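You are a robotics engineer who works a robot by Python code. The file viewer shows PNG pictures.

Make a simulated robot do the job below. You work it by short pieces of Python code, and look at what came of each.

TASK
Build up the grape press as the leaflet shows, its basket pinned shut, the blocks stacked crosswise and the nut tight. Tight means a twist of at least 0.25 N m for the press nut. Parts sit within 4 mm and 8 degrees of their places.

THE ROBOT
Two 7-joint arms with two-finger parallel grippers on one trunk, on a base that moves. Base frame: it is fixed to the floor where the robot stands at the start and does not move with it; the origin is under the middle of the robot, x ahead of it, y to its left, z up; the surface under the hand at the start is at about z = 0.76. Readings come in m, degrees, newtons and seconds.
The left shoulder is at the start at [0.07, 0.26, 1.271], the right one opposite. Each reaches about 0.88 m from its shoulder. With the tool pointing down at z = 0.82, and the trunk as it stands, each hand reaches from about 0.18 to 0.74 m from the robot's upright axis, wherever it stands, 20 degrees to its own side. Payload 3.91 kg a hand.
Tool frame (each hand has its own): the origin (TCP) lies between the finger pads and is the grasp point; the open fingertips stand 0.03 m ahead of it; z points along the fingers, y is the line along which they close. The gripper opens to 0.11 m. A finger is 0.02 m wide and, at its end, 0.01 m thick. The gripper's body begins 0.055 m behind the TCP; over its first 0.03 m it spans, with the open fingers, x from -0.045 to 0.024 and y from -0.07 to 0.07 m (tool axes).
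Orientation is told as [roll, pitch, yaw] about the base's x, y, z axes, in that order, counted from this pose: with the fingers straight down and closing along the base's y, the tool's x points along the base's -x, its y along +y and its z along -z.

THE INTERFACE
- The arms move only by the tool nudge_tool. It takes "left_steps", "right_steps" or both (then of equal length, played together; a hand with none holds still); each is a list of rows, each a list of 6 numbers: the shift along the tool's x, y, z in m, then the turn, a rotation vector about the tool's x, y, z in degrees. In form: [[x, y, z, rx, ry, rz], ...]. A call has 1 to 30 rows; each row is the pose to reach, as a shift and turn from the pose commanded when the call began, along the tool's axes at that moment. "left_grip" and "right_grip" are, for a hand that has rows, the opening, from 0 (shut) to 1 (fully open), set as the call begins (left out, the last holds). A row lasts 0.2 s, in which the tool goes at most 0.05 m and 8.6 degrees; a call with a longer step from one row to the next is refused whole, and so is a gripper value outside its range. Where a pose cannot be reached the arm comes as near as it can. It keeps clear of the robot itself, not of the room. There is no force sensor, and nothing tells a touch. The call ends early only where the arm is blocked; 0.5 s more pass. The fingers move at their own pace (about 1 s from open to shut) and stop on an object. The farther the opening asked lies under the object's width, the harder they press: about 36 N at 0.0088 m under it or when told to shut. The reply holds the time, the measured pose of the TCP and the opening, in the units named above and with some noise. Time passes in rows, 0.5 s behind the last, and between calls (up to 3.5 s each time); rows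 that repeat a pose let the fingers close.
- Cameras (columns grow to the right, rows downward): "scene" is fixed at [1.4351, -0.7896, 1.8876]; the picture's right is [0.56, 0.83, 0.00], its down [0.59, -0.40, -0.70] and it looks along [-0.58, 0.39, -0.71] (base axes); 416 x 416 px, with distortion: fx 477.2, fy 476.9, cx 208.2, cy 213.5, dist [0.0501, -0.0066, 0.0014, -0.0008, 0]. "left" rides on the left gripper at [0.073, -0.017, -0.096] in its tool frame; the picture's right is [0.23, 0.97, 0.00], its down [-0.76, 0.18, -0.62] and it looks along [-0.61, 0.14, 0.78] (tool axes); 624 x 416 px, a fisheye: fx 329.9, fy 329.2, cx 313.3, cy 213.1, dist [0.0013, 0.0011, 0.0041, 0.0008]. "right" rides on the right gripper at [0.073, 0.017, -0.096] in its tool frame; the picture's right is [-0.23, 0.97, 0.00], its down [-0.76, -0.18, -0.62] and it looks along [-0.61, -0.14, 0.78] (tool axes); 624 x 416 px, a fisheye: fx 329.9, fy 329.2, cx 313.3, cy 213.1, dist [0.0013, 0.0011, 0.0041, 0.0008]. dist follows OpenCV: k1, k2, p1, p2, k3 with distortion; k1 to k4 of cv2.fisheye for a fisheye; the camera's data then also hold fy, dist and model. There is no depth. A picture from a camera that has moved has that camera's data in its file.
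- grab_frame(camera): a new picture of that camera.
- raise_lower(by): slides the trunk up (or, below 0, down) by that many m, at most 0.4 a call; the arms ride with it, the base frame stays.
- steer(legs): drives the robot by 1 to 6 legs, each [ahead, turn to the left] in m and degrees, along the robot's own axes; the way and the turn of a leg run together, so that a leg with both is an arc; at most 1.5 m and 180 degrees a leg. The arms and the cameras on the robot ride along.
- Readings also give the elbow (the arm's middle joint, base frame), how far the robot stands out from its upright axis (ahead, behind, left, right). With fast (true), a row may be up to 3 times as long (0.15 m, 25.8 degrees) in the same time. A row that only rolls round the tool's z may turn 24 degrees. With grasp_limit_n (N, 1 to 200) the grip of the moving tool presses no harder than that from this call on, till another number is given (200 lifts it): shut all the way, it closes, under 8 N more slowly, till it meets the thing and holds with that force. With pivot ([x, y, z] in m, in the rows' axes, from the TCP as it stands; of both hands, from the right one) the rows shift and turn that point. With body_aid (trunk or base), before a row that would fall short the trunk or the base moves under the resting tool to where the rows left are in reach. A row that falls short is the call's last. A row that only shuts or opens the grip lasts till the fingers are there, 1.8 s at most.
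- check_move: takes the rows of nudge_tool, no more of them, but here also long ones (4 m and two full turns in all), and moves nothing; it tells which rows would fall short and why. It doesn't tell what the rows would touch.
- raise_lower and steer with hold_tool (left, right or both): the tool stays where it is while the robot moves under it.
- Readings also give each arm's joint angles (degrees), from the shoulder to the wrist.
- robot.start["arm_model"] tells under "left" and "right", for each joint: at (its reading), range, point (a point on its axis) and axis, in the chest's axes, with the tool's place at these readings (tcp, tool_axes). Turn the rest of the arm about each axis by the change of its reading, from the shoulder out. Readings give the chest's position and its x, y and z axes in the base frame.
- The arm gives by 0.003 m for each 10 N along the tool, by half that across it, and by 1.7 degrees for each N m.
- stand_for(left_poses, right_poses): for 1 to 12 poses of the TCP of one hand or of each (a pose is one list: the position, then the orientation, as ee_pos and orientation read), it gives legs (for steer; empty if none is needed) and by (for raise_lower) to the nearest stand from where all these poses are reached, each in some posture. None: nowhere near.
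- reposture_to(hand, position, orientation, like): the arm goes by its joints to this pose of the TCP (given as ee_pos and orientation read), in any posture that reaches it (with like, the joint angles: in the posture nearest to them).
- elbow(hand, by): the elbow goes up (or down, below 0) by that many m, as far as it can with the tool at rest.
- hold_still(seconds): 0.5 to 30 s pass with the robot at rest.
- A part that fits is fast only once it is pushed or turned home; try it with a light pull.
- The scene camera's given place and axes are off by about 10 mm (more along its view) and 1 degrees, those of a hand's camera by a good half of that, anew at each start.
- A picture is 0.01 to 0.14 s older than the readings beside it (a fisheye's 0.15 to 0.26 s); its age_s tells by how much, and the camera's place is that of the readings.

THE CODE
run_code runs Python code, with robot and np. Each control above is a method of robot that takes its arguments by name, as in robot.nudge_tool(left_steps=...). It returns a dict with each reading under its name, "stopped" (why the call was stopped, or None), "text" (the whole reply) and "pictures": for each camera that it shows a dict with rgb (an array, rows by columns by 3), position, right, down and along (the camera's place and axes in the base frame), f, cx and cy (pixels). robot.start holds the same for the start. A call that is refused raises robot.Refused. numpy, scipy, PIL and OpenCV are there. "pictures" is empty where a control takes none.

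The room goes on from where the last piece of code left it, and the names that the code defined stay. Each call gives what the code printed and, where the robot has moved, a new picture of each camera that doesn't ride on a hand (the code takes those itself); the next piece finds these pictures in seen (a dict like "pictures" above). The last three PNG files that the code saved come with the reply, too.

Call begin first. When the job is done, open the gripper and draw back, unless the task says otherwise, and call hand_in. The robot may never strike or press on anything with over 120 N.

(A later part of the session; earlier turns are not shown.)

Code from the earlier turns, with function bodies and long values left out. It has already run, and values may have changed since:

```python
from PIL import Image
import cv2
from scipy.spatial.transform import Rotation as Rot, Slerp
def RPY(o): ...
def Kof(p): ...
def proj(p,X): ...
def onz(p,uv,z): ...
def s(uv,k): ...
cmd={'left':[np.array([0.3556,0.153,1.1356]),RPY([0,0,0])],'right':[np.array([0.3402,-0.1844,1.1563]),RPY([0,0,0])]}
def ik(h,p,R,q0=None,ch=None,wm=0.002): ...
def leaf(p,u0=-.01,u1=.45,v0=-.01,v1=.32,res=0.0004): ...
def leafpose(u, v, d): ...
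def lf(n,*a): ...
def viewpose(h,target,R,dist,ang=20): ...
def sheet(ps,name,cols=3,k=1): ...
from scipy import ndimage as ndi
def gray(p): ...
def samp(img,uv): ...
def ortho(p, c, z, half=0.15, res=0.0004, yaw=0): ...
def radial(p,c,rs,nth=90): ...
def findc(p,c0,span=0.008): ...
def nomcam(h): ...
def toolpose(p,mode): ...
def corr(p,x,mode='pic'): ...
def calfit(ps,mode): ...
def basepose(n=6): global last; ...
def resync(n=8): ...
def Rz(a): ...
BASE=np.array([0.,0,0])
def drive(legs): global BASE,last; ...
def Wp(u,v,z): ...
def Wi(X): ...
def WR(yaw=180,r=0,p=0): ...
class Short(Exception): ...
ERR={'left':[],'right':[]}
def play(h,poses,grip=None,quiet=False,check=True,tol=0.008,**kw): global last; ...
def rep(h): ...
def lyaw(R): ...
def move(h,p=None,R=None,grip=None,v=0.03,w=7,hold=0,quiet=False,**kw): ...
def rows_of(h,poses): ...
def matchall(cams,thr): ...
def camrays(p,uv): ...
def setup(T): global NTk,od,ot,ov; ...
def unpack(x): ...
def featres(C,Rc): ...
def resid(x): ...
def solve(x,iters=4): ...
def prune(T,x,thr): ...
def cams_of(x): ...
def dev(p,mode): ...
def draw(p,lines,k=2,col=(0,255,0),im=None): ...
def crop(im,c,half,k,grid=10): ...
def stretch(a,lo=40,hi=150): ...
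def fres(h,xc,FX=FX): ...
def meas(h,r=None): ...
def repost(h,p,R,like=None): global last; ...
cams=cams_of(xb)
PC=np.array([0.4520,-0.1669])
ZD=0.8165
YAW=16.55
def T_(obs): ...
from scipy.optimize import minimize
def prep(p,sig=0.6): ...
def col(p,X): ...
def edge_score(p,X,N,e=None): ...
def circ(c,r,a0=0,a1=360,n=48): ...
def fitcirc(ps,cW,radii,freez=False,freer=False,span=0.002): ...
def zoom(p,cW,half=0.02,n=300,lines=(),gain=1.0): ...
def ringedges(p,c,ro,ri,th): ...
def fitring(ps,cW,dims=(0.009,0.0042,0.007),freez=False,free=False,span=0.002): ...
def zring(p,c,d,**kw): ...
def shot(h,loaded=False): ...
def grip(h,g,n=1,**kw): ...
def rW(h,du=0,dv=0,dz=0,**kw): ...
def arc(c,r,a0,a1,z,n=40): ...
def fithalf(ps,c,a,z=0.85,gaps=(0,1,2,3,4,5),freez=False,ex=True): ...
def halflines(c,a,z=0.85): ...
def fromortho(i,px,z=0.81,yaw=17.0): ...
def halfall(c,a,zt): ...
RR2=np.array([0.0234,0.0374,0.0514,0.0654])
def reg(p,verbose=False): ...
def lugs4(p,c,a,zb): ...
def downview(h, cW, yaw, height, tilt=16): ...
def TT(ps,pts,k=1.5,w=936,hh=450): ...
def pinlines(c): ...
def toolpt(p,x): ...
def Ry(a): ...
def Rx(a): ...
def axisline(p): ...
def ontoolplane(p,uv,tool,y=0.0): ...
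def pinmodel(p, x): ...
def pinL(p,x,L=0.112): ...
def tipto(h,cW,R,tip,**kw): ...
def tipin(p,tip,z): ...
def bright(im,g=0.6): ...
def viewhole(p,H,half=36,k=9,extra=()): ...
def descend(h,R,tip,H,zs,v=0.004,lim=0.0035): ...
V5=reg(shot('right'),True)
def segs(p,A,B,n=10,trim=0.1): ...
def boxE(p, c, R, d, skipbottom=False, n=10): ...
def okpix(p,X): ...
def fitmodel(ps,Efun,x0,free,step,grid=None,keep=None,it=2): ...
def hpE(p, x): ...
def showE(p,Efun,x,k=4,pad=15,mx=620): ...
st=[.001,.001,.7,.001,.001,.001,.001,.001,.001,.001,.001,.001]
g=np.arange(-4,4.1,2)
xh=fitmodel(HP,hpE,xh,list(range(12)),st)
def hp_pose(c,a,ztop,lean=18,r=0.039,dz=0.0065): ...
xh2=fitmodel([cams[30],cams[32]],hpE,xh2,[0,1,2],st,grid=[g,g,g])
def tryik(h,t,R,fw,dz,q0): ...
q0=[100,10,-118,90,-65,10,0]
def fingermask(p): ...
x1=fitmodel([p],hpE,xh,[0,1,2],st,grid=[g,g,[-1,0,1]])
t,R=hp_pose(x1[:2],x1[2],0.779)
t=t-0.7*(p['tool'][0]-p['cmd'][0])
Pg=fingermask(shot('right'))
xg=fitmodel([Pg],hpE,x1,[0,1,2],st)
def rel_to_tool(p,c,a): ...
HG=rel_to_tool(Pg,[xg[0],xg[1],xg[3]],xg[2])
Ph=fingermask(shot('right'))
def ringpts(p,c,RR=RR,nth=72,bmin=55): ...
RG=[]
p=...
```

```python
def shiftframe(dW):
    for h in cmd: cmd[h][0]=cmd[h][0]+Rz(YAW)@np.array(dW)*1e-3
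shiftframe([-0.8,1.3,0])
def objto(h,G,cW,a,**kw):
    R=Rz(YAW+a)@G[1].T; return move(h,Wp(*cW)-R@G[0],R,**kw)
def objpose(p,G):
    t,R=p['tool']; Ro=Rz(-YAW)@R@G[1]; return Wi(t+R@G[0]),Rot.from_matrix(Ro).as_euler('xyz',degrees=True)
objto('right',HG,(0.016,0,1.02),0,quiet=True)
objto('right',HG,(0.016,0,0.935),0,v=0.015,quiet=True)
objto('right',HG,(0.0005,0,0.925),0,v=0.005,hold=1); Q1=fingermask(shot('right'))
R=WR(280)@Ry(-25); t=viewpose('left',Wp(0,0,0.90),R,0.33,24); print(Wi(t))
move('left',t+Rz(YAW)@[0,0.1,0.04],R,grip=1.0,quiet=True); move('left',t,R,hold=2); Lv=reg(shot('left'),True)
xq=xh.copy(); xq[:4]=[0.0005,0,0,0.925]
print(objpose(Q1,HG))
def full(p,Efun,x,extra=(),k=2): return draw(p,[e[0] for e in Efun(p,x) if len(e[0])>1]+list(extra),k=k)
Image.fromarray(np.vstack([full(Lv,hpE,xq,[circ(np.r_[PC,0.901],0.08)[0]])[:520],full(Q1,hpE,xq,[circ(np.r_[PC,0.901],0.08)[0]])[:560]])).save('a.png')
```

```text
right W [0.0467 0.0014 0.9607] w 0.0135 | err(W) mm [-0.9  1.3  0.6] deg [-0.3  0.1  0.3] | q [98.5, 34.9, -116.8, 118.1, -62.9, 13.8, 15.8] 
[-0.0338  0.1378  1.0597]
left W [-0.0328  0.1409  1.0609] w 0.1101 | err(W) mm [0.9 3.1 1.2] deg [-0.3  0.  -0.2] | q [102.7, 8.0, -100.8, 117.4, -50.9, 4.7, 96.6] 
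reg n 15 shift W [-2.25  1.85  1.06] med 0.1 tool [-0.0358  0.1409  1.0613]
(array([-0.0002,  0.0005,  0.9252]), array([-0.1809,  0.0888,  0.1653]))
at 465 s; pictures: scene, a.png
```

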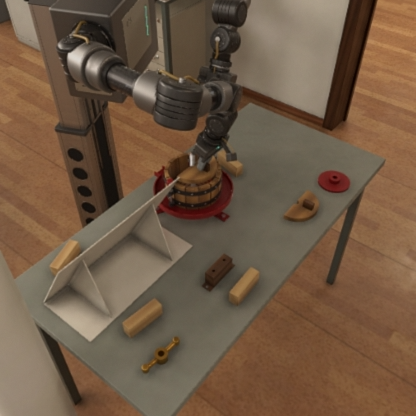

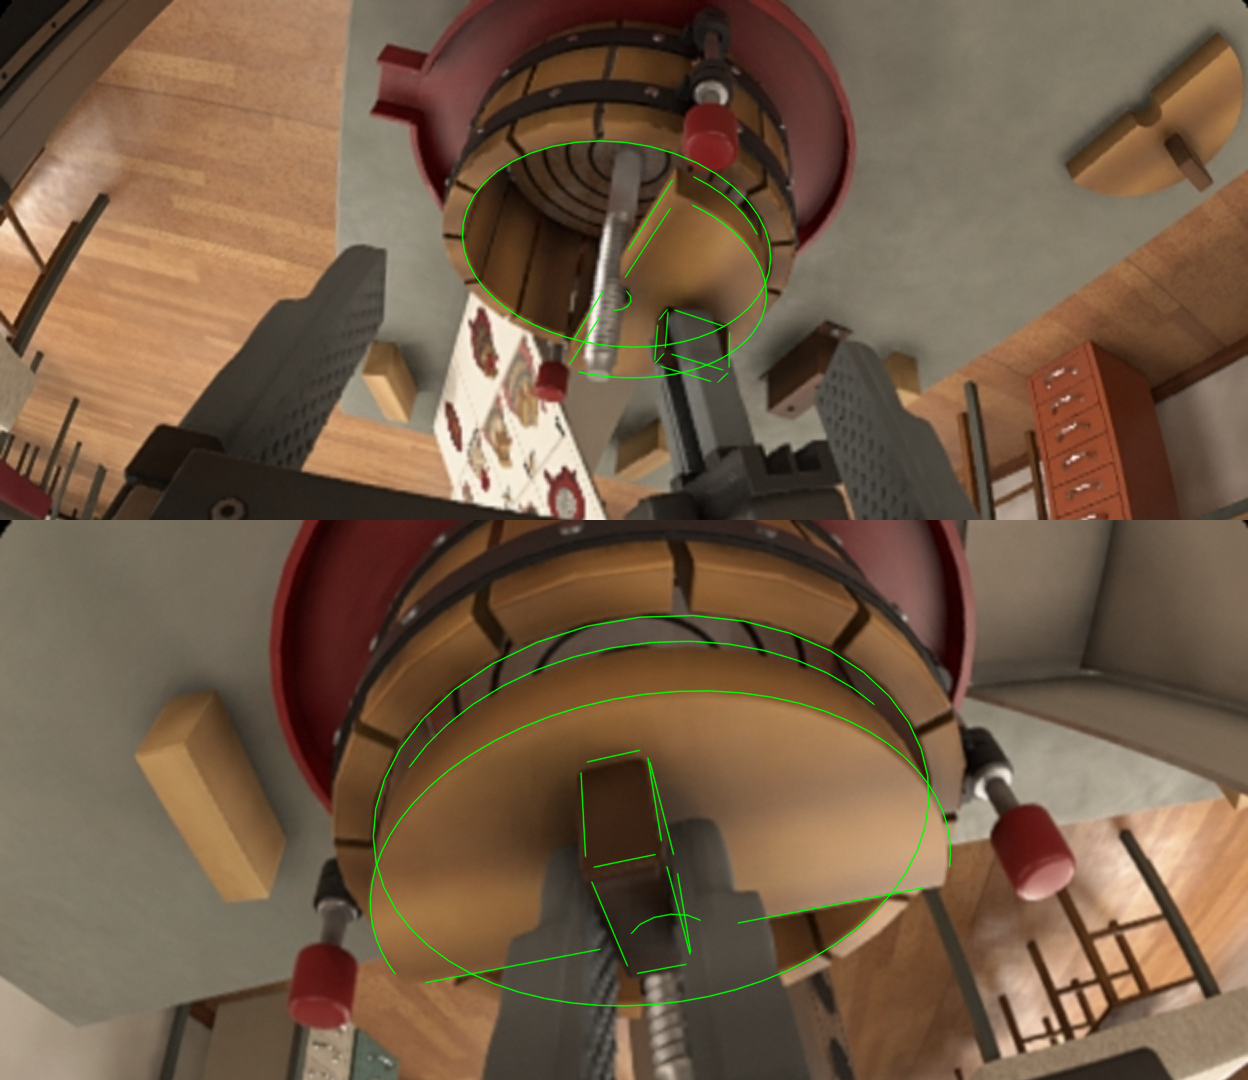

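```python
def lowerobj(h,G,c,a,zs,v=0.006,lim=0.0035):
    for z in zs:
        objto(h,G,(c[0],c[1],z),a,v=v,hold=1)
        if meas(h)[0][2]-cmd[h][0][2]>lim: print('resist at',z); return False
    return True
ok=lowerobj('right',HG,(0.0008,0),0,[0.912,0.89,0.865,0.845])
Q2=fingermask(shot('right')); Lv=shot('left')
sheet([Q2['rgb'][:290],Lv['rgb'][:290]],'a.png',1,2)
```

```text
right W [ 0.0468 -0.0008  0.9469] w 0.0135 | err(W) mm [-1.1 -0.9 -0.2] deg [-0.2  0.2  0.2] | q [96.6, 34.7, -117.4, 117.1, -62.2, 12.1, 14.8] 
right W [0.0459 0.0002 0.9246] w 0.0135 | err(W) mm [-2.1  0.1 -0.5] deg [-0.1  0.   0.1] | q [94.1, 33.8, -119.2, 114.9, -60.3, 10.0, 13.2] 
right W [0.0481 0.0006 0.9   ] w 0.0135 | err(W) mm [ 0.1  0.5 -0.1] deg [-0.3  0.2  0.2] | q [91.0, 33.1, -120.0, 112.0, -59.1, 8.2, 10.9] 
right W [0.0469 0.0021 0.8807] w 0.0135 | err(W) mm [-1.1  2.   0.6] deg [-0.2  0.1  0.2] | q [88.4, 32.5, -120.5, 109.8, -58.1, 6.6, 9.3]
at 470 s; pictures: scene, a.png
```

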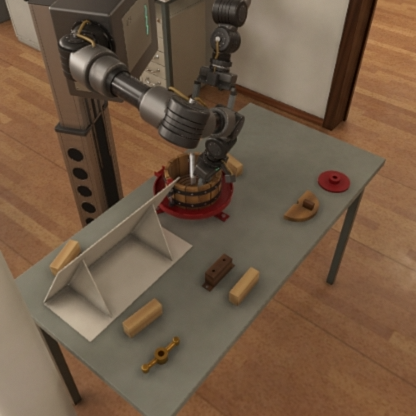

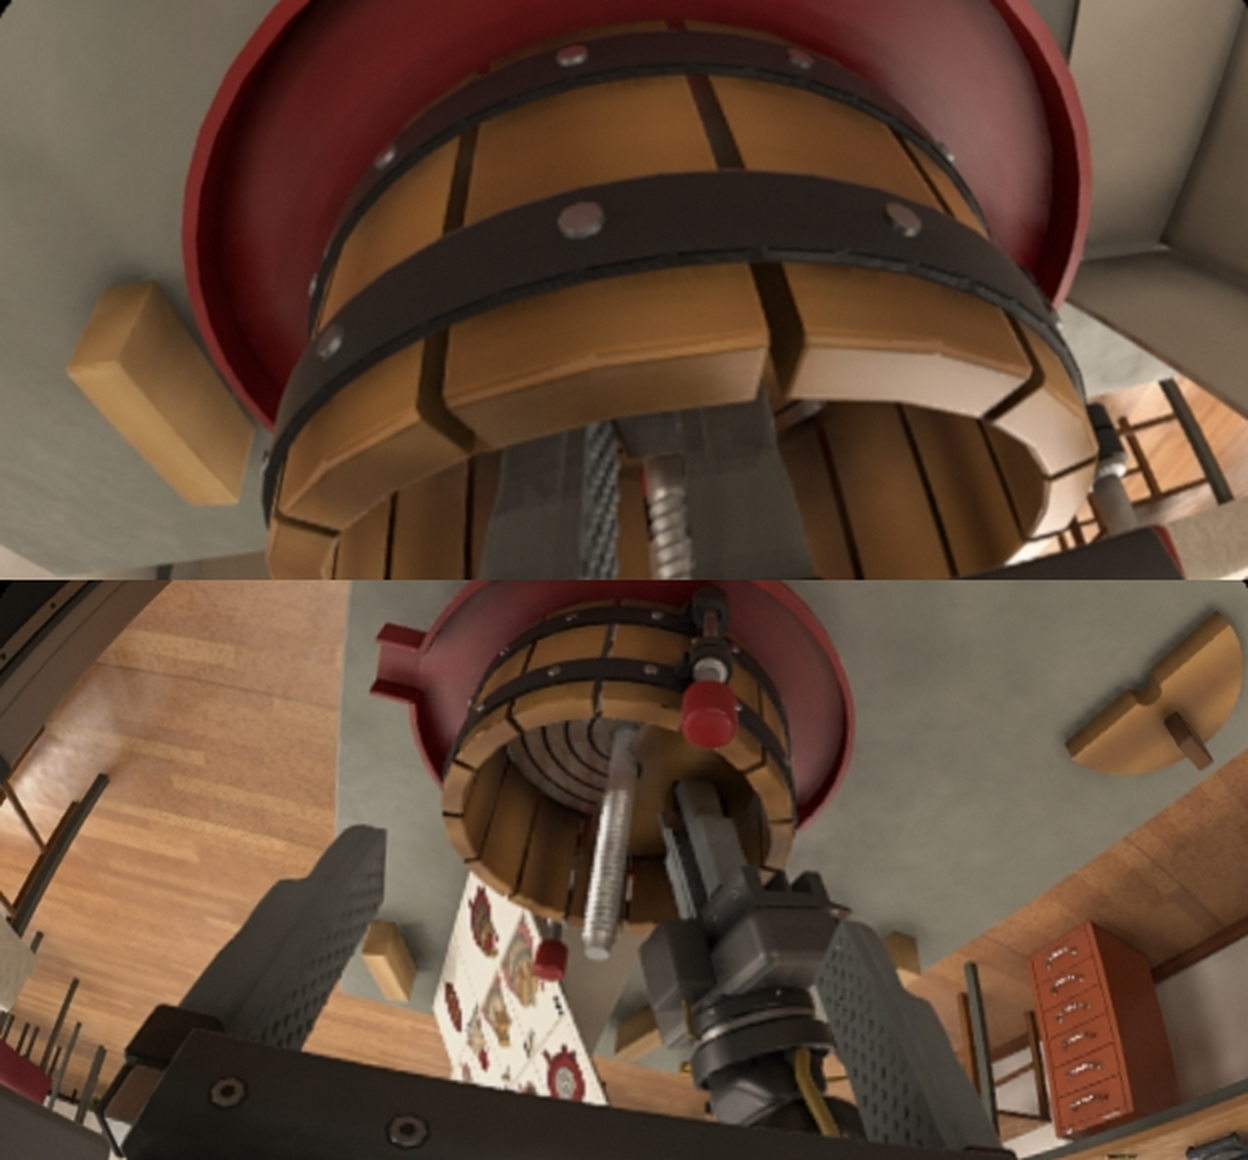

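```python
ok=lowerobj('right',HG,(0.0008,0),0,[0.837,0.834,0.831,0.829],v=0.003,lim=0.003)
zc=meas('right')[0][2]-cmd['right'][0][2]; print(zc)
```

```text
right W [0.0462 0.0022 0.8719] w 0.0135 | err(W) mm [-1.7  2.1 -0.2] deg [-0.2  0.2  0.4] | q [87.4, 32.2, -120.7, 108.9, -57.6, 6.1, 8.6] 
right W [0.0469 0.0007 0.8704] w 0.0135 | err(W) mm [-1.   0.5  1.3] deg [0.  0.  0.2] | q [87.2, 32.3, -120.7, 108.7, -57.4, 5.9, 8.3] 
right W [0.0468 0.0006 0.8704] w 0.0135 | err(W) mm [-1.1  0.4  4.3] deg [ 0.  -0.1  0.2] | q [87.1, 32.3, -120.7, 108.5, -57.4, 5.9, 8.1] 
resist at 0.831
0.004290021619909434
at 472 s; pictures: scene
```

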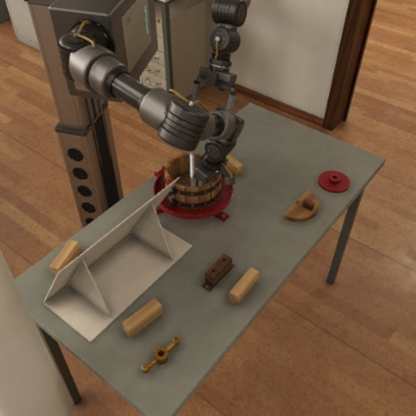

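```python
objto('right',HG,(0.0008,0,0.834),0,quiet=True)
grip('right',0.22,2)
move('right',cmd['right'][0]+[0,0,0.04],v=0.01,quiet=True); move('right',cmd['right'][0]+Rz(YAW)@[0.003,0,0.08],v=0.02,quiet=True)
move('left',Wp(-0.06,0.36,1.14),WR(230),quiet=True)
move('right',Wp(0.06,0.0,1.07),WR(180),grip=1.0,quiet=True)
move('right',Wp(0.0,0.0,1.05),WR(180)@Ry(12),hold=2); p=fingermask(shot('right')); q=reg(p,True)
xq=xh.copy(); xq[:4]=[0.0005,0,0,0.835]; xq[10]=0.0135
xA=fitmodel([q],hpE,xq,[0,1,2],st,grid=[[-1,0,1]]*3); print(xA[:3])
Image.fromarray(showE(q,hpE,xA,pad=45,mx=800)).save('a.png')
```

```text
right W [0.0468 0.0006 0.8685] w 0.0247 | err(W) mm [-1.1  0.4 -0.6] deg [0.  0.  0.2] | q [87.0, 32.3, -120.7, 108.6, -57.4, 5.8, 8.2] 
Traceback (most recent call last):
  File "code87", line 7, in <module>
    move('right',Wp(0.0,0.0,1.05),WR(180)@Ry(12),hold=2); p=fingermask(shot('right')); q=reg(p,True)
    ~~~~^^^^^^^^^^^^^^^^^^^^^^^^^^^^^^^^^^^^^^^^^^^^^^^^
  File "code24", line 37, in move
    return play(h,ps,grip,quiet,**kw)
  File "code24", line 11, in play
    if 'every row is in reach' not in r['text']: raise Short(r['text'])
                                                 ^^^^^^^^^^^^^^^^^^^^^^
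Short: right hand would fall short: row 3, 4, 5 (row 3: joint 3, 4 at its end (1 is at the shoulder); short by 0.019 m and 3.0 degrees; the last pose is in reach with the trunk moved by 0.1 m; with body_aid the robot looks for a place from which the rows are in reach)
at 479 s; pictures: scene
```

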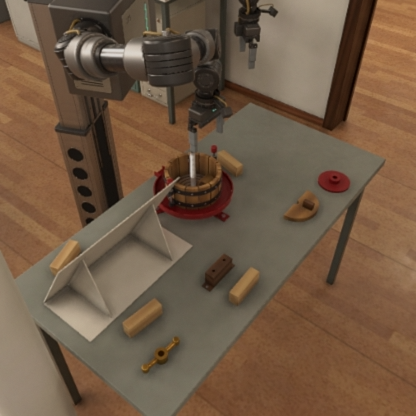

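```python
move('right',Wp(0.03,0.0,1.05),WR(180),hold=2); p=fingermask(shot('right')); q=reg(p,True)
xq=xh.copy(); xq[:4]=[0.0005,0,0,0.835]; xq[10]=0.0135
xA=fitmodel([q],hpE,xq,[0,1,2],st,grid=[[-1,0,1]]*3); print(xA[:3])
Image.fromarray(showE(q,hpE,xA,pad=45,mx=800)).save('a.png')
```

```text
right W [0.0273 0.0002 1.0513] w 0.1097 | err(W) mm [-2.7  0.2  1.3] deg [-0.1  0.1  0.2] | q [110.9, 31.0, -111.6, 138.0, -69.9, 4.5, 39.0] 
reg n 91 shift W [-0.72  0.5  -1.12] med 0.05 tool [0.0279 0.0007 1.0495]
[-0.0001  0.0008  0.3827]
at 480 s; pictures: scene, a.png
```

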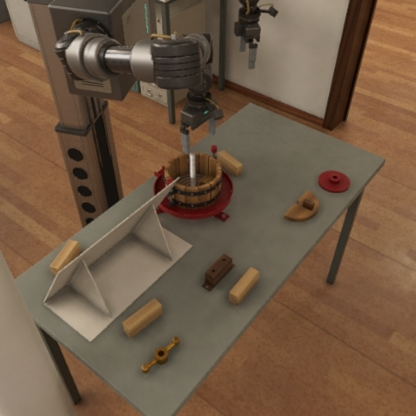

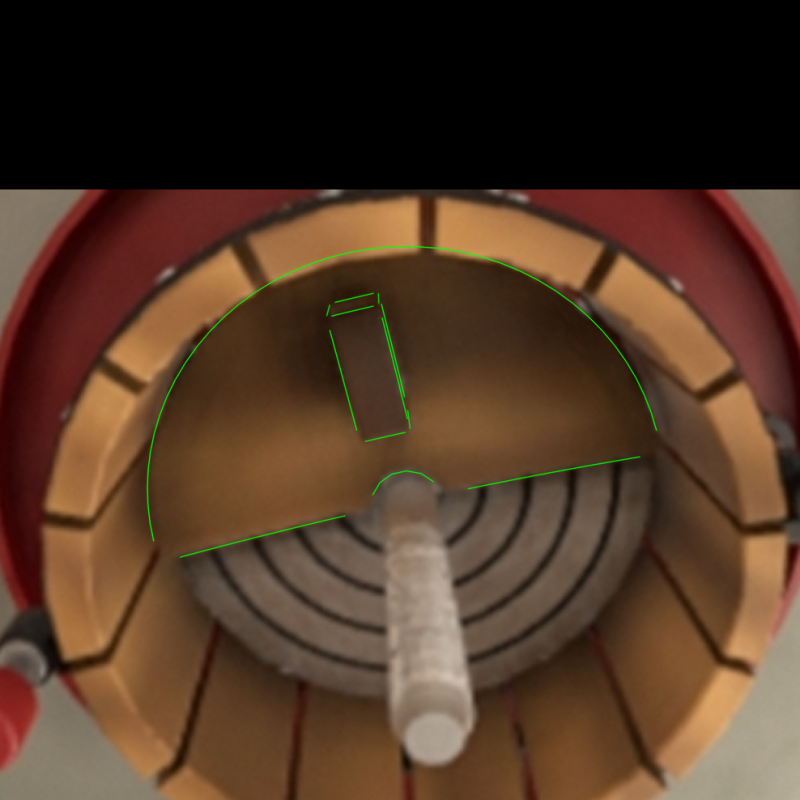

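```python
def tryh(h,t,R,hd,q0,dz=0,fw=0):
    cR_=Rz(YAW+hd); q,e,m=ik(h,t,R,q0,(np.r_[BASE[:2],1.27+dz]+cR_[:,0]*fw,cR_)); return f"{e*1000:.0f}mm m{m:.0f} j4={q[3]:.0f} j7={q[6]:.0f}"
for hd in (-10,-20,-30,-35,-40):
    print(hd,'pick',tryh('left',*hp_pose(xh2[:2],xh2[2],0.779),hd,q0),'| front',tryh('left',*hp_pose([0,0],180,0.835),hd,q0[:6]+[-150]),'| hi',tryh('left',*hp_pose([-0.016,0],180,0.93),hd,q0[:6]+[-150]),'| hi2',tryh('left',*hp_pose([-0.016,0],180,1.01),hd,q0[:6]+[-150]))
```

```text
-10 pick 53mm m0 j4=21 j7=-39 | front 0mm m8 j4=119 j7=-125 | hi 0mm m5 j4=132 j7=-114 | hi2 0mm m8 j4=136 j7=-115
-20 pick 27mm m0 j4=22 j7=-42 | front 0mm m11 j4=127 j7=-111 | hi 0mm m4 j4=140 j7=-100 | hi2 0mm m0 j4=144 j7=-104
-30 pick 3mm m0 j4=23 j7=-46 | front 0mm m9 j4=135 j7=-95 | hi 12mm m0 j4=144 j7=-94 | hi2 28mm m0 j4=144 j7=-104
-35 pick 0mm m8 j4=31 j7=-49 | front 0mm m5 j4=139 j7=-86 | hi 26mm m0 j4=144 j7=-93 | hi2 44mm m0 j4=144 j7=-103
-40 pick 0mm m19 j4=38 j7=-53 | front 0mm m1 j4=143 j7=-77 | hi 41mm m0 j4=144 j7=-88 | hi2 60mm m0 j4=144 j7=-98
at 480 s; pictures: none, as the robot has not moved
```

```python
def Lp(x,y,z): return np.r_[BASE[:2],0]+Rz(BASE[2])@np.array([x,y,z],float)
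def LR(yaw=180): return Rz(BASE[2])@RPY([0,0,yaw])
def park(h,z=1.15,**kw): move(h,Lp(0.45,0.26 if h=='left' else -0.26,z),LR(180),quiet=True,**kw)
move('right',Wp(0.05,0.0,1.15),quiet=True); park('right'); park('left',grip=0.36)
drive([[0,YAW-38-BASE[2]]])
t,R=hp_pose(xh2[:2],xh2[2],0.779)
move('left',t+Rz(YAW)@[-0.03,0,0.25],R,quiet=True)
move('left',t-R[:,2]*0.07,R,hold=3); last=robot.hold_still(seconds=0.5); p=fingermask(shot('left'))
xh2[10]=0.0135
x1=fitmodel([p],hpE,xh2,[0,1,2],st,grid=[g,g,[-1,0,1]]); print(x1[:3],(p['tool'][0]-p['cmd'][0])@Rz(YAW)*1000)
Image.fromarray(showE(p,hpE,x1,mx=700)).save('a.png')
```

```text
base [  0.0565  -0.2504 -21.9   ] None
left W [ 0.1117 -0.0419  1.1468] w 0.0393 | err(W) mm [ 0.5  1.7 -3.2] deg [-0.2  0.3 -0.4] | q [128.8, 37.3, -119.1, 123.0, -69.9, 23.2, -8.1] 
right W [-0.2129 -0.4516  1.1496] w 0.1097 | err(W) mm [-0.7 -0.8 -0.4] deg [0.1 0.2 0.1] | q [126.3, 37.3, -115.5, 122.3, -72.9, 22.8, -8.2] 
left W [0.3495 0.199  0.8762] w 0.0393 | err(W) mm [-1.5  1.3 -4.4] deg [-0.4  0.3 -0.1] | q [82.7, 42.7, -138.3, 35.3, -66.2, 49.2, -54.4] 
[0.2837 0.1968 0.3659] [-1.1884  0.6207 -2.4867]
at 493 s; pictures: scene, a.png
```

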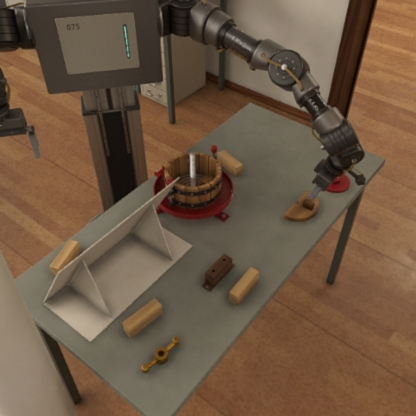

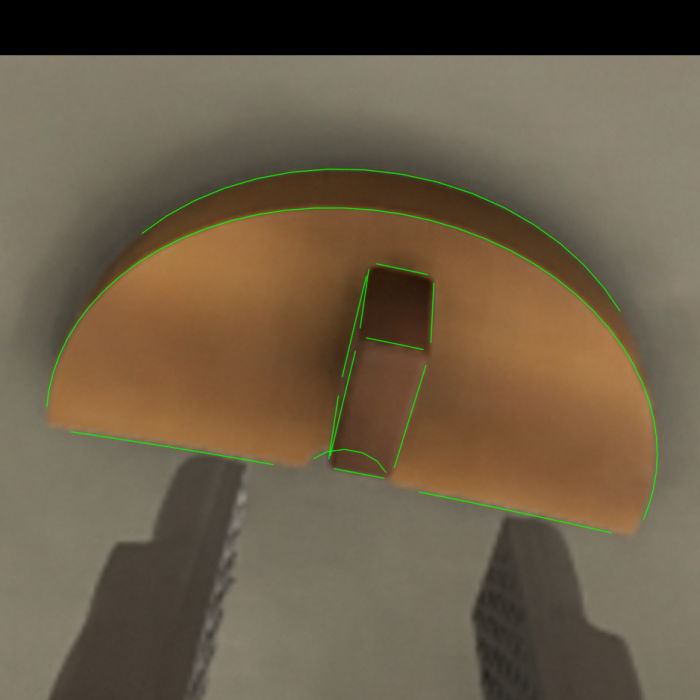

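```python
x1=fitmodel([p],hpE,x1,[0,1,2,3],st); print(x1[:4])
print(np.array(ERR['left'][-8:])[:,:3].round(1))
t,R=hp_pose(x1[:2],x1[2],x1[3]); t=t-0.9*(p['tool'][0]-p['cmd'][0])
move('left',t,R,v=0.012,hold=1)
grip('left',0.0,3,grasp_limit_n=45); Pg=fingermask(shot('left'))
xg=fitmodel([Pg],hpE,x1,[0,1,2,3],st); print(xg[:4])
HG=rel_to_tool(Pg,[xg[0],xg[1],xg[3]],xg[2]); print(HG[0])
move('left',t+[0,0,0.03],v=0.01,quiet=True); move('left',t+Rz(YAW)@[-0.05,0,0.29],hold=1); Ph=fingermask(shot('left'))
sheet([Pg['rgb'][:250],Ph['rgb'][:250]],'a.png',2,1.2)
```

```text
[0.2833 0.1967 0.3719 0.7787]
[[-0.8  1.9  0.5]
 [ 0.5  2.3 -0.2]
 [-0.2  0.8  1.1]
 [-0.   3.3  1.2]
 [-0.9  0.9 -2.1]
 [-1.3  1.9 -2.9]
 [-1.3  3.4 -2.7]
 [-1.8  0.8 -4.4]]
left W [0.3325 0.1957 0.8113] w 0.0393 | err(W) mm [-0.1 -0.8 -4.7] deg [-0.4  0.3 -0.2] | q [73.6, 41.0, -134.3, 32.2, -59.2, 47.7, -50.5] 
left W [0.3336 0.1963 0.8128] w 0.0136 | err(W) mm [ 1.  -0.2 -3.2] deg [-0.3  0.2 -0.2] | q [73.7, 40.9, -134.6, 32.0, -59.3, 48.0, -50.5] 
[0.2832 0.196  0.0525 0.7789]
[-0.0364  0.0001  0.0492]
Traceback (most recent call last):
  File "code91", line 9, in <module>
    move('left',t+[0,0,0.03],v=0.01,quiet=True); move('left',t+Rz(YAW)@[-0.05,0,0.29],hold=1); Ph=fingermask(shot('left'))
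                                                 ~~~~^^^^^^^^^^^^^^^^^^^^^^^^^^^^^^^^^^^^^^^^
  File "code24", line 37, in move
    return play(h,ps,grip,quiet,**kw)
  File "code24", line 11, in play
    if 'every row is in reach' not in r['text']: raise Short(r['text'])
                                                 ^^^^^^^^^^^^^^^^^^^^^^
Short: left hand would fall short: row 9, 10 (row 9: joint 3, 5 at its end (1 is at the shoulder); short by 0.008 m and 0.0 degrees; another posture of the arm reaches the last pose; with body_aid the robot looks for a place from which the rows are in reach)
at 497 s; pictures: scene
```

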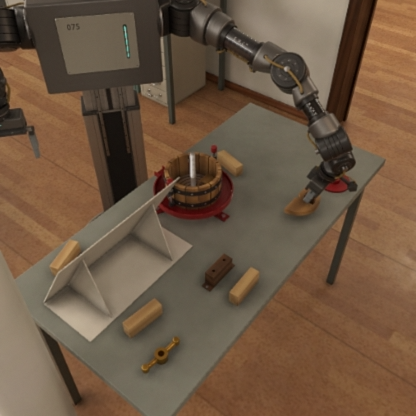

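```python
cmd['left'][0]=cmd['left'][0]+[0,0,-0.003]
objto('left',HG,(0.22,0.2,0.96),0,quiet=True)
objto('left',HG,(0.12,0.18,1.02),-60,quiet=True)
drive([[0,YAW-10-BASE[2]]])
objto('left',HG,(0.06,0.22,1.02),-120,quiet=True)
objto('left',HG,(0.03,0.12,1.02),-180,hold=1); Ph=fingermask(shot('left'))
sheet([Pg['rgb'][:250],Ph['rgb'][:250]],'a.png',2,1.3)
```

```text
base [ 0.0564 -0.2512  5.7   ] None
left W [0.0331 0.3785 1.0559] w 0.0136 | err(W) mm [-1.2  0.2  0.6] deg [-0.5  0.1 -0.2] | q [124.9, 53.6, -136.4, 123.1, -78.8, 19.8, -51.9] 
right W [-0.012  -0.3091  1.1509] w 0.1097 | err(W) mm [-1.8 -0.9  0.9] deg [0.  0.1 0.2] | q [126.1, 37.3, -115.4, 122.4, -72.8, 22.6, -8.1] 
Traceback (most recent call last):
  File "code92", line 7, in <module>
    objto('left',HG,(0.03,0.12,1.02),-180,hold=1); Ph=fingermask(shot('left'))
    ~~~~~^^^^^^^^^^^^^^^^^^^^^^^^^^^^^^^^^^^^^^^^
  File "code84", line 6, in objto
    R=Rz(YAW+a)@G[1].T; return move(h,Wp(*cW)-R@G[0],R,**kw)
                               ~~~~^^^^^^^^^^^^^^^^^^^^^^^^^
  File "code24", line 37, in move
    return play(h,ps,grip,quiet,**kw)
  File "code24", line 11, in play
    if 'every row is in reach' not in r['text']: raise Short(r['text'])
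                                                 ^^^^^^^^^^^^^^^^^^^^^^
Short: left hand would fall short: row 6, 7, 8, 9, 10 (row 6: joint 3, 4 at its end (1 is at the shoulder); short by 0.005 m and 4.0 degrees; the last pose is in reach with the trunk moved by 0.1 m; with body_aid the robot looks for a place from which the rows are in reach)
at 506 s; pictures: scene
```

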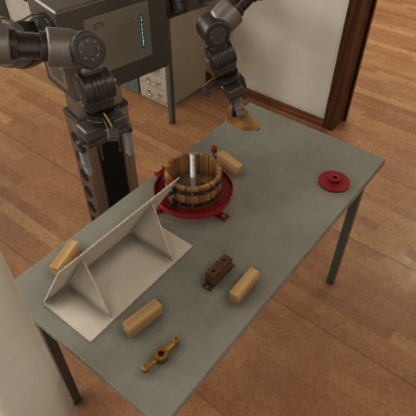

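```python
objto('left',HG,(0.04,0.03,1.02),-120,quiet=True)
objto('left',HG,(0.03,0.0,1.02),-180,hold=2); Ph=fingermask(shot('left'))
objto('left',HG,(-0.016,0.0,1.0),-180,hold=2); Pi=fingermask(shot('left'))
def rimlines(): return halflines(np.zeros(2),0,0.901)+halflines(np.zeros(2),180,0.901)
xq=xh2.copy(); xq[:4]=[-0.016,0,180,1.0]
Image.fromarray(np.vstack([draw(Ph,rimlines())[:520],full(Pi,hpE,xq,rimlines())[:520]])).save('a.png')
```

```text
left W [-0.0223  0.0026  1.0599] w 0.0136 | err(W) mm [-2.4  2.9  4.6] deg [-0.3  0.1 -0.2] | q [119.5, -7.7, -112.7, 132.1, -66.3, -4.5, -123.5] 
left W [-0.0683  0.0028  1.0398] w 0.0136 | err(W) mm [-2.4  3.1  4.5] deg [-0.4  0.1 -0.2] | q [118.1, -15.2, -111.7, 137.3, -67.4, -7.6, -110.9]
at 512 s; pictures: scene, a.png
```

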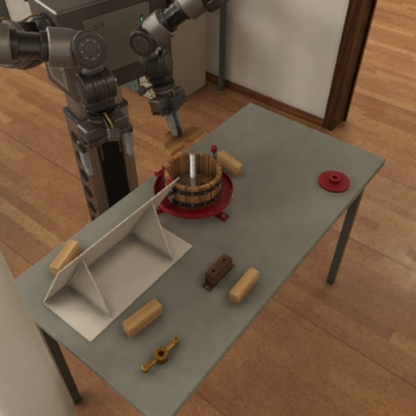

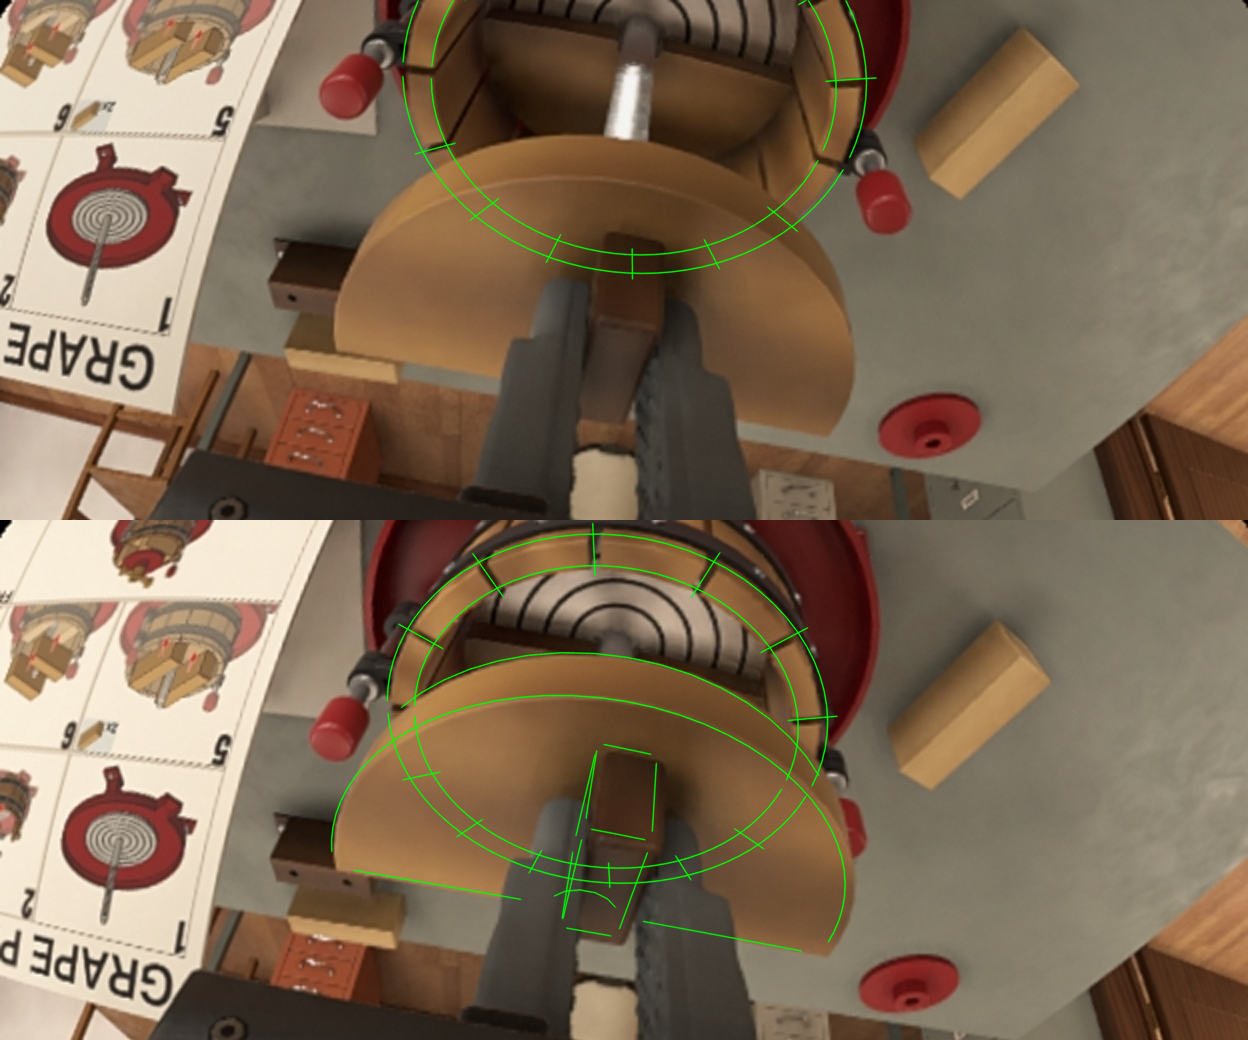

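```python
objto('left',HG,(0.01,0.0,1.06),-180,quiet=True)
repost('left',cmd['left'][0],cmd['left'][1]); repost('right',cmd['right'][0],cmd['right'][1])
def rimreg(p,gapsel=None,verbose=True):
    # camera translation from the basket's stave gaps and inner rim (z = 0.901)
    ga=np.radians((np.arange(14)+0.5)*180/7); rr=np.linspace(0.082,0.090,5)
    d=np.stack([np.cos(ga),np.sin(ga),0*ga],1)@Rz(YAW).T; t=np.cross([0,0,1],d)
    P=(np.r_[BC[:2],0.901]+d[:,None]*rr[None,:,None]).reshape(-1,3); T=np.repeat(t,5,0); m=okpix(p,P)
    if gapsel is not None: m&=gapsel(P)
    P,T=P[m],T[m]; X,N=circ(np.r_[BC[:2],0.901],0.080,0,360,90); m=okpix(p,X)
    if gapsel is not None: m&=gapsel(X)
    X,N=X[m],N[m]
    def f(x):
        o=-x*1e-3; b=lambda k:col(p,P+o+T*k)[:,0]
        return -np.sqrt(np.maximum(np.minimum(b(0.003),b(-0.003))-(b(0.0006)+b(-0.0006))/2,0)+0.05).mean()-0.7*edge_score(p,X+o,N).mean()
    g=np.arange(-3,3.1,1.0); x0=min([np.array([i,j,k]) for i in g for j in g for k in (-2.,0,2)],key=f)
    x=minimize(f,x0,method='Nelder-Mead',options=dict(initial_simplex=np.vstack([x0,x0+np.eye(3)*0.6]),xatol=0.02,fatol=1e-4)).x
    q=dict(p); q['position']=p['position']+x*1e-3; q['tool']=(p['tool'][0]+x*1e-3,p['tool'][1])
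    if verbose: print('rimreg n',len(P),len(X),'shift W',np.round(x@Rz(YAW),2),'tool-cmd',np.round((q['tool'][0]-p['cmd'][0])@Rz(YAW)*1000,1))
    return q
BC=np.r_[PC,0]
q=reg(p0:=V5,True); rimreg(q)
objto('left',HG,(-0.016,0.0,1.0),-180,hold=2); Pi=fingermask(shot('left')); q=reg(Pi,True); print((q['tool'][0]-q['cmd'][0])@Rz(YAW)*1000)
q2=rimreg(Pi,lambda X:Wi(X)[:,0]<-0.02)
xq=xh2.copy(); c,e=objpose(Pi,HG); xq[:4]=[c[0],c[1],e[2],c[2]]; xf=fitmodel([Pi],hpE,xq,[0,1,2],st); print(xq[:4],xf[:4],e)
```

```text
left W [-0.0394  0.0001  1.0954] w 0.0136 | err(W) mm [0.5 0.5 0.1] deg [ 0.  -0.1 -0. ] | q [124.0, -7.5, -106.6, 134.7, -68.0, 1.5, -120.1] 
right W [-0.011  -0.3087  1.1495] w 0.1097 | err(W) mm [-0.8 -0.5 -0.5] deg [-0.1  0.1  0.2] | q [127.6, 36.7, -117.9, 122.2, -70.9, 23.0, -8.2] 
reg n 243 shift W [-0.1  -0.05 -0.36] med 0.07 tool [ 0.0701 -0.0166  1.0779]
rimreg n 70 90 shift W [0.1  0.82 1.87] tool-cmd [ 0.2 -0.7 -0.2]
left W [-0.0658 -0.0015  1.0364] w 0.0136 | err(W) mm [ 0.2 -1.2  1.1] deg [ 0.  -0.1 -0. ] | q [116.6, -15.3, -111.6, 136.0, -69.1, -7.7, -111.8] 
reg n 55 shift W [-0.72 -0.01  1.37] med 0.05 tool [-0.0663 -0.0011  1.037 ]
[-0.3517 -0.7206  1.6168]
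rimreg n 30 38 shift W [-0.88 -0.54  1.84] tool-cmd [-0.5 -1.2  2.1]
[  -0.0156   -0.0007 -179.9952    1.0003] [  -0.0155   -0.0006 -180.1677    1.0003] [  -0.0318    0.0769 -179.9952]
at 515 s; pictures: scene
```

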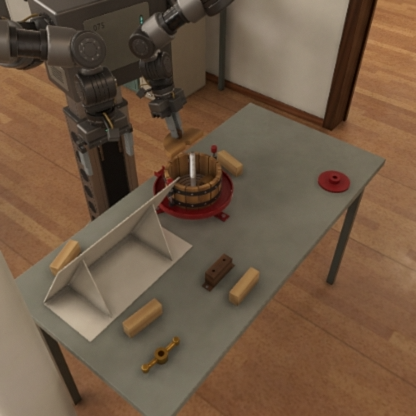

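```python
objto('left',HG,(-0.016,0.0003,0.935),-180,v=0.015,quiet=True)
objto('left',HG,(-0.0013,0.0006,0.923),-180,v=0.005,hold=2); Pi=fingermask(shot('left'))
q2=rimreg(Pi,lambda X:Wi(X)[:,0]<-0.02); c,e=objpose(q2,HG); print(c,e)
xq[:4]=[c[0],c[1],e[2],c[2]]
Image.fromarray(full(q2,hpE,xq,rimlines())[:560]).save('a.png')
```

```text
left W [-0.0516  0.0011  0.9573] w 0.0136 | err(W) mm [-0.4  0.8 -1. ] deg [ 0.  -0.1 -0. ] | q [104.5, -16.9, -122.4, 129.2, -69.1, -19.0, -116.3] 
rimreg n 30 38 shift W [-0.18  0.2   0.84] tool-cmd [-0.3  0.7  0.3]
[-0.0015  0.0013  0.9234] [   0.0105    0.0878 -179.963 ]
at 518 s; pictures: scene, a.png
```

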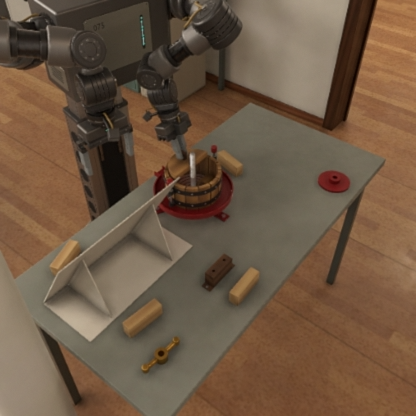

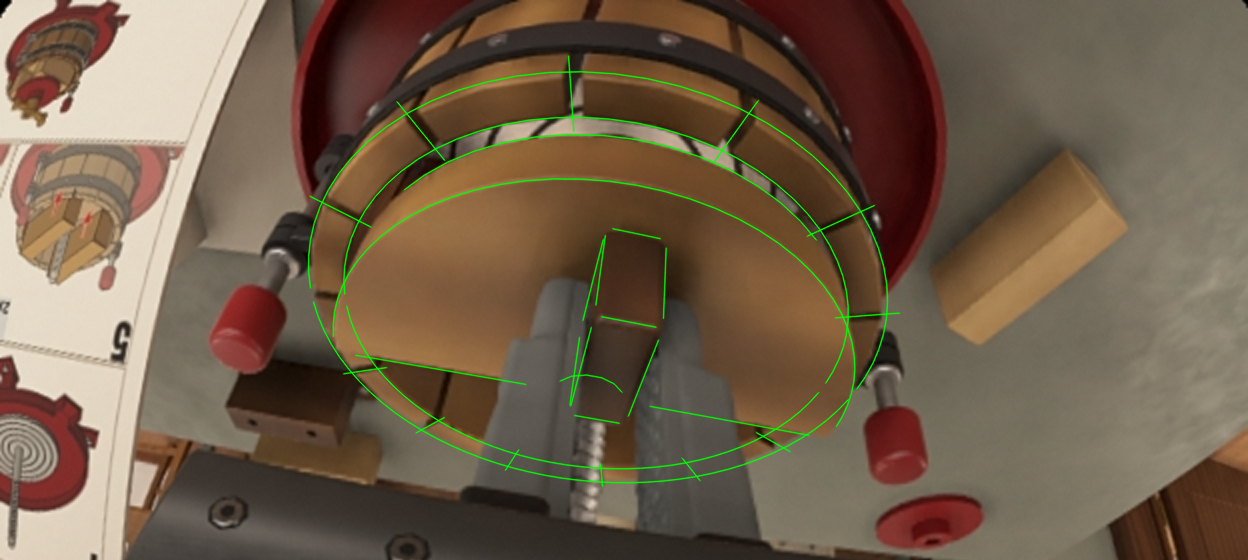

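```python
ok=lowerobj('left',HG,(-0.001,-0.0002),-179.7,[0.912,0.89,0.862,0.848,0.840])
if ok: ok=lowerobj('left',HG,(-0.001,-0.0002),-179.7,[0.835,0.832,0.830],v=0.003,lim=0.003)
```

```text
left W [-0.0497 -0.0009  0.9478] w 0.0136 | err(W) mm [ 1.2 -0.1  0.5] deg [ 0.1 -0.2 -0.3] | q [103.0, -17.1, -123.6, 127.7, -69.0, -20.1, -117.2] 
left W [-0.0529  0.0002  0.9245] w 0.0136 | err(W) mm [-2.   1.  -0.8] deg [ 0.  -0.2 -0.3] | q [97.8, -16.7, -124.3, 125.5, -71.8, -23.0, -118.1] 
left W [-0.0516  0.      0.8979] w 0.0136 | err(W) mm [-0.7  0.8  0.6] deg [ 0.1 -0.1 -0.3] | q [93.8, -17.0, -127.3, 122.2, -71.0, -26.0, -120.2] 
left W [-0.052   0.0005  0.8841] w 0.0136 | err(W) mm [-1.1  1.3  0.8] deg [ 0.1 -0.1 -0.3] | q [91.7, -17.0, -128.9, 120.4, -70.5, -27.6, -121.5] 
left W [-0.0511 -0.0018  0.8759] w 0.0136 | err(W) mm [-0.2 -1.   0.6] deg [ 0.  -0.2 -0.3] | q [90.6, -17.0, -129.6, 119.3, -70.1, -28.3, -122.3] 
left W [-0.0506 -0.001   0.8719] w 0.0136 | err(W) mm [ 0.3 -0.2  1.6] deg [ 0.1 -0.1 -0.3] | q [90.0, -16.9, -130.1, 118.7, -69.9, -28.8, -122.8] 
left W [-0.0503  0.0013  0.8673] w 0.0136 | err(W) mm [ 0.6  2.1 -0. ] deg [-0.1 -0.1 -0.3] | q [88.7, -15.9, -129.0, 118.5, -71.6, -29.4, -123.2] 
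left W [-0.0503  0.0011  0.8673] w 0.0136 | err(W) mm [0.7 1.9 2. ] deg [-0.1 -0.1 -0.4] | q [88.7, -15.8, -129.0, 118.4, -71.5, -29.4, -123.5]
at 525 s; pictures: scene
```

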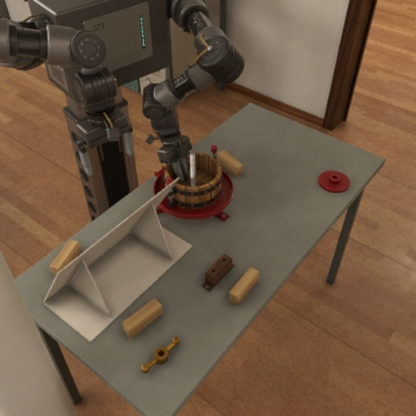

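```python
objto('left',HG,(-0.001,-0.0002,0.832),-179.7,quiet=True)
grip('left',0.22,2)
move('left',cmd['left'][0]+[0,0,0.04],v=0.01,quiet=True); move('left',cmd['left'][0]+[0,0,0.13],v=0.02,quiet=True)
move('left',Wp(0.0,0.0,1.06),WR(60),grip=1.0,quiet=True)
move('left',Wp(0.035,0.01,1.04),WR(180),hold=2); p=fingermask(shot('left')); q=rimreg(p)
def hpE2(p,x): return hpE(p,x)[1:4]+hpE(p,x)[-7:]
def handleE(p,x):
    c=Wp(x[0],x[1],x[3]); R=Rz(YAW+x[2]); return boxE(p,c+R@[x[8],0,x[11]/2],R,x[9:12],n=8)
xq=xh2.copy(); xq[:4]=[0,0,0,0.835]; xq2=xq.copy(); xq2[:3]=[-0.001,0,180]
im=zoom(q,np.array([0,0,0.835]),0.09,800,gain=1.8,lines=[e[0] for e in hpE(q,xq)+hpE(q,xq2)]); Image.fromarray(im).save('a.png')
```

```text
left W [-0.0506 -0.0005  0.8675] w 0.0247 | err(W) mm [0.3 0.3 0.2] deg [-0.1 -0.3  0.1] | q [88.5, -16.1, -129.0, 118.1, -71.7, -29.2, -122.8] 
left W [0.0349 0.0092 1.0393] w 0.1097 | err(W) mm [-0.1 -0.8 -0.7] deg [-0.   0.3  0.1] | q [106.9, 8.3, -108.3, 114.2, -68.8, 9.2, 25.8] 
rimreg n 70 90 shift W [-0.14  1.85  3.14] tool-cmd [-0.2  1.3  3.1]
at 536 s; pictures: scene, a.png
```

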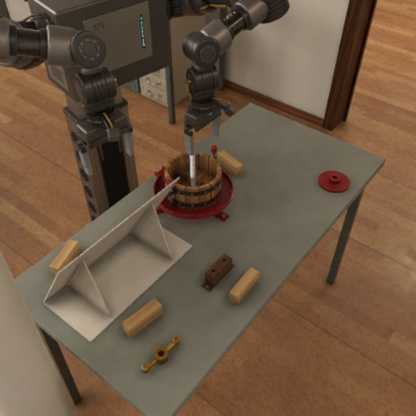

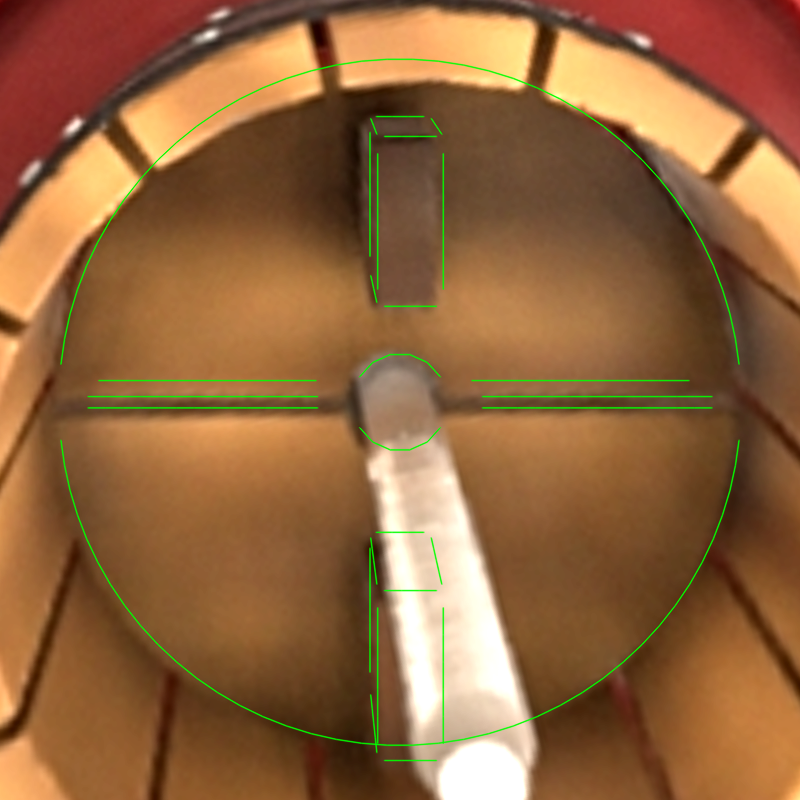

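```python
def blkE(p,x):
    # u,v,angle of long axis,zbottom,L,W,H
    return boxE(p,Wp(x[0],x[1],x[3]+x[6]/2),Rz(YAW+x[2]),x[4:7],n=7)
print(Wi(onz(cams[22],s([(1291-936,635-435),(1474-936,711-435),(1497-936,672-435),(1324-936,565-435)],1.5),0.80)))
ps=[cams[i] for i in (22,30,21,31,16)]
sb=[.001,.001,1,.001,.001,.001,.001]
xb4=fitmodel(ps,blkE,[-0.025,0.225,-14,0.76,0.11,0.028,0.04],[0,1,2],sb,grid=[np.arange(-12,13,3),np.arange(-12,13,3),[-3,0,3]])
xb4=fitmodel(ps,blkE,xb4,[4,5,6,0,1,2,3],sb,grid=[[-6,-3,0,3],[-2,0,2],[-3,0,3]],it=3); print(xb4)
sheet([showE(p,blkE,xb4,mx=450) for p in ps[:4]],'a.png',4)
```

```text
[[ 0.0465  0.2198  0.8   ]
 [-0.0613  0.2447  0.8   ]
 [-0.0658  0.2171  0.8   ]
 [ 0.0351  0.1785  0.8   ]]
[ -0.0092   0.2161 -13.9714   0.7618   0.1091   0.0299   0.0427]
at 536 s; pictures: a.png
```

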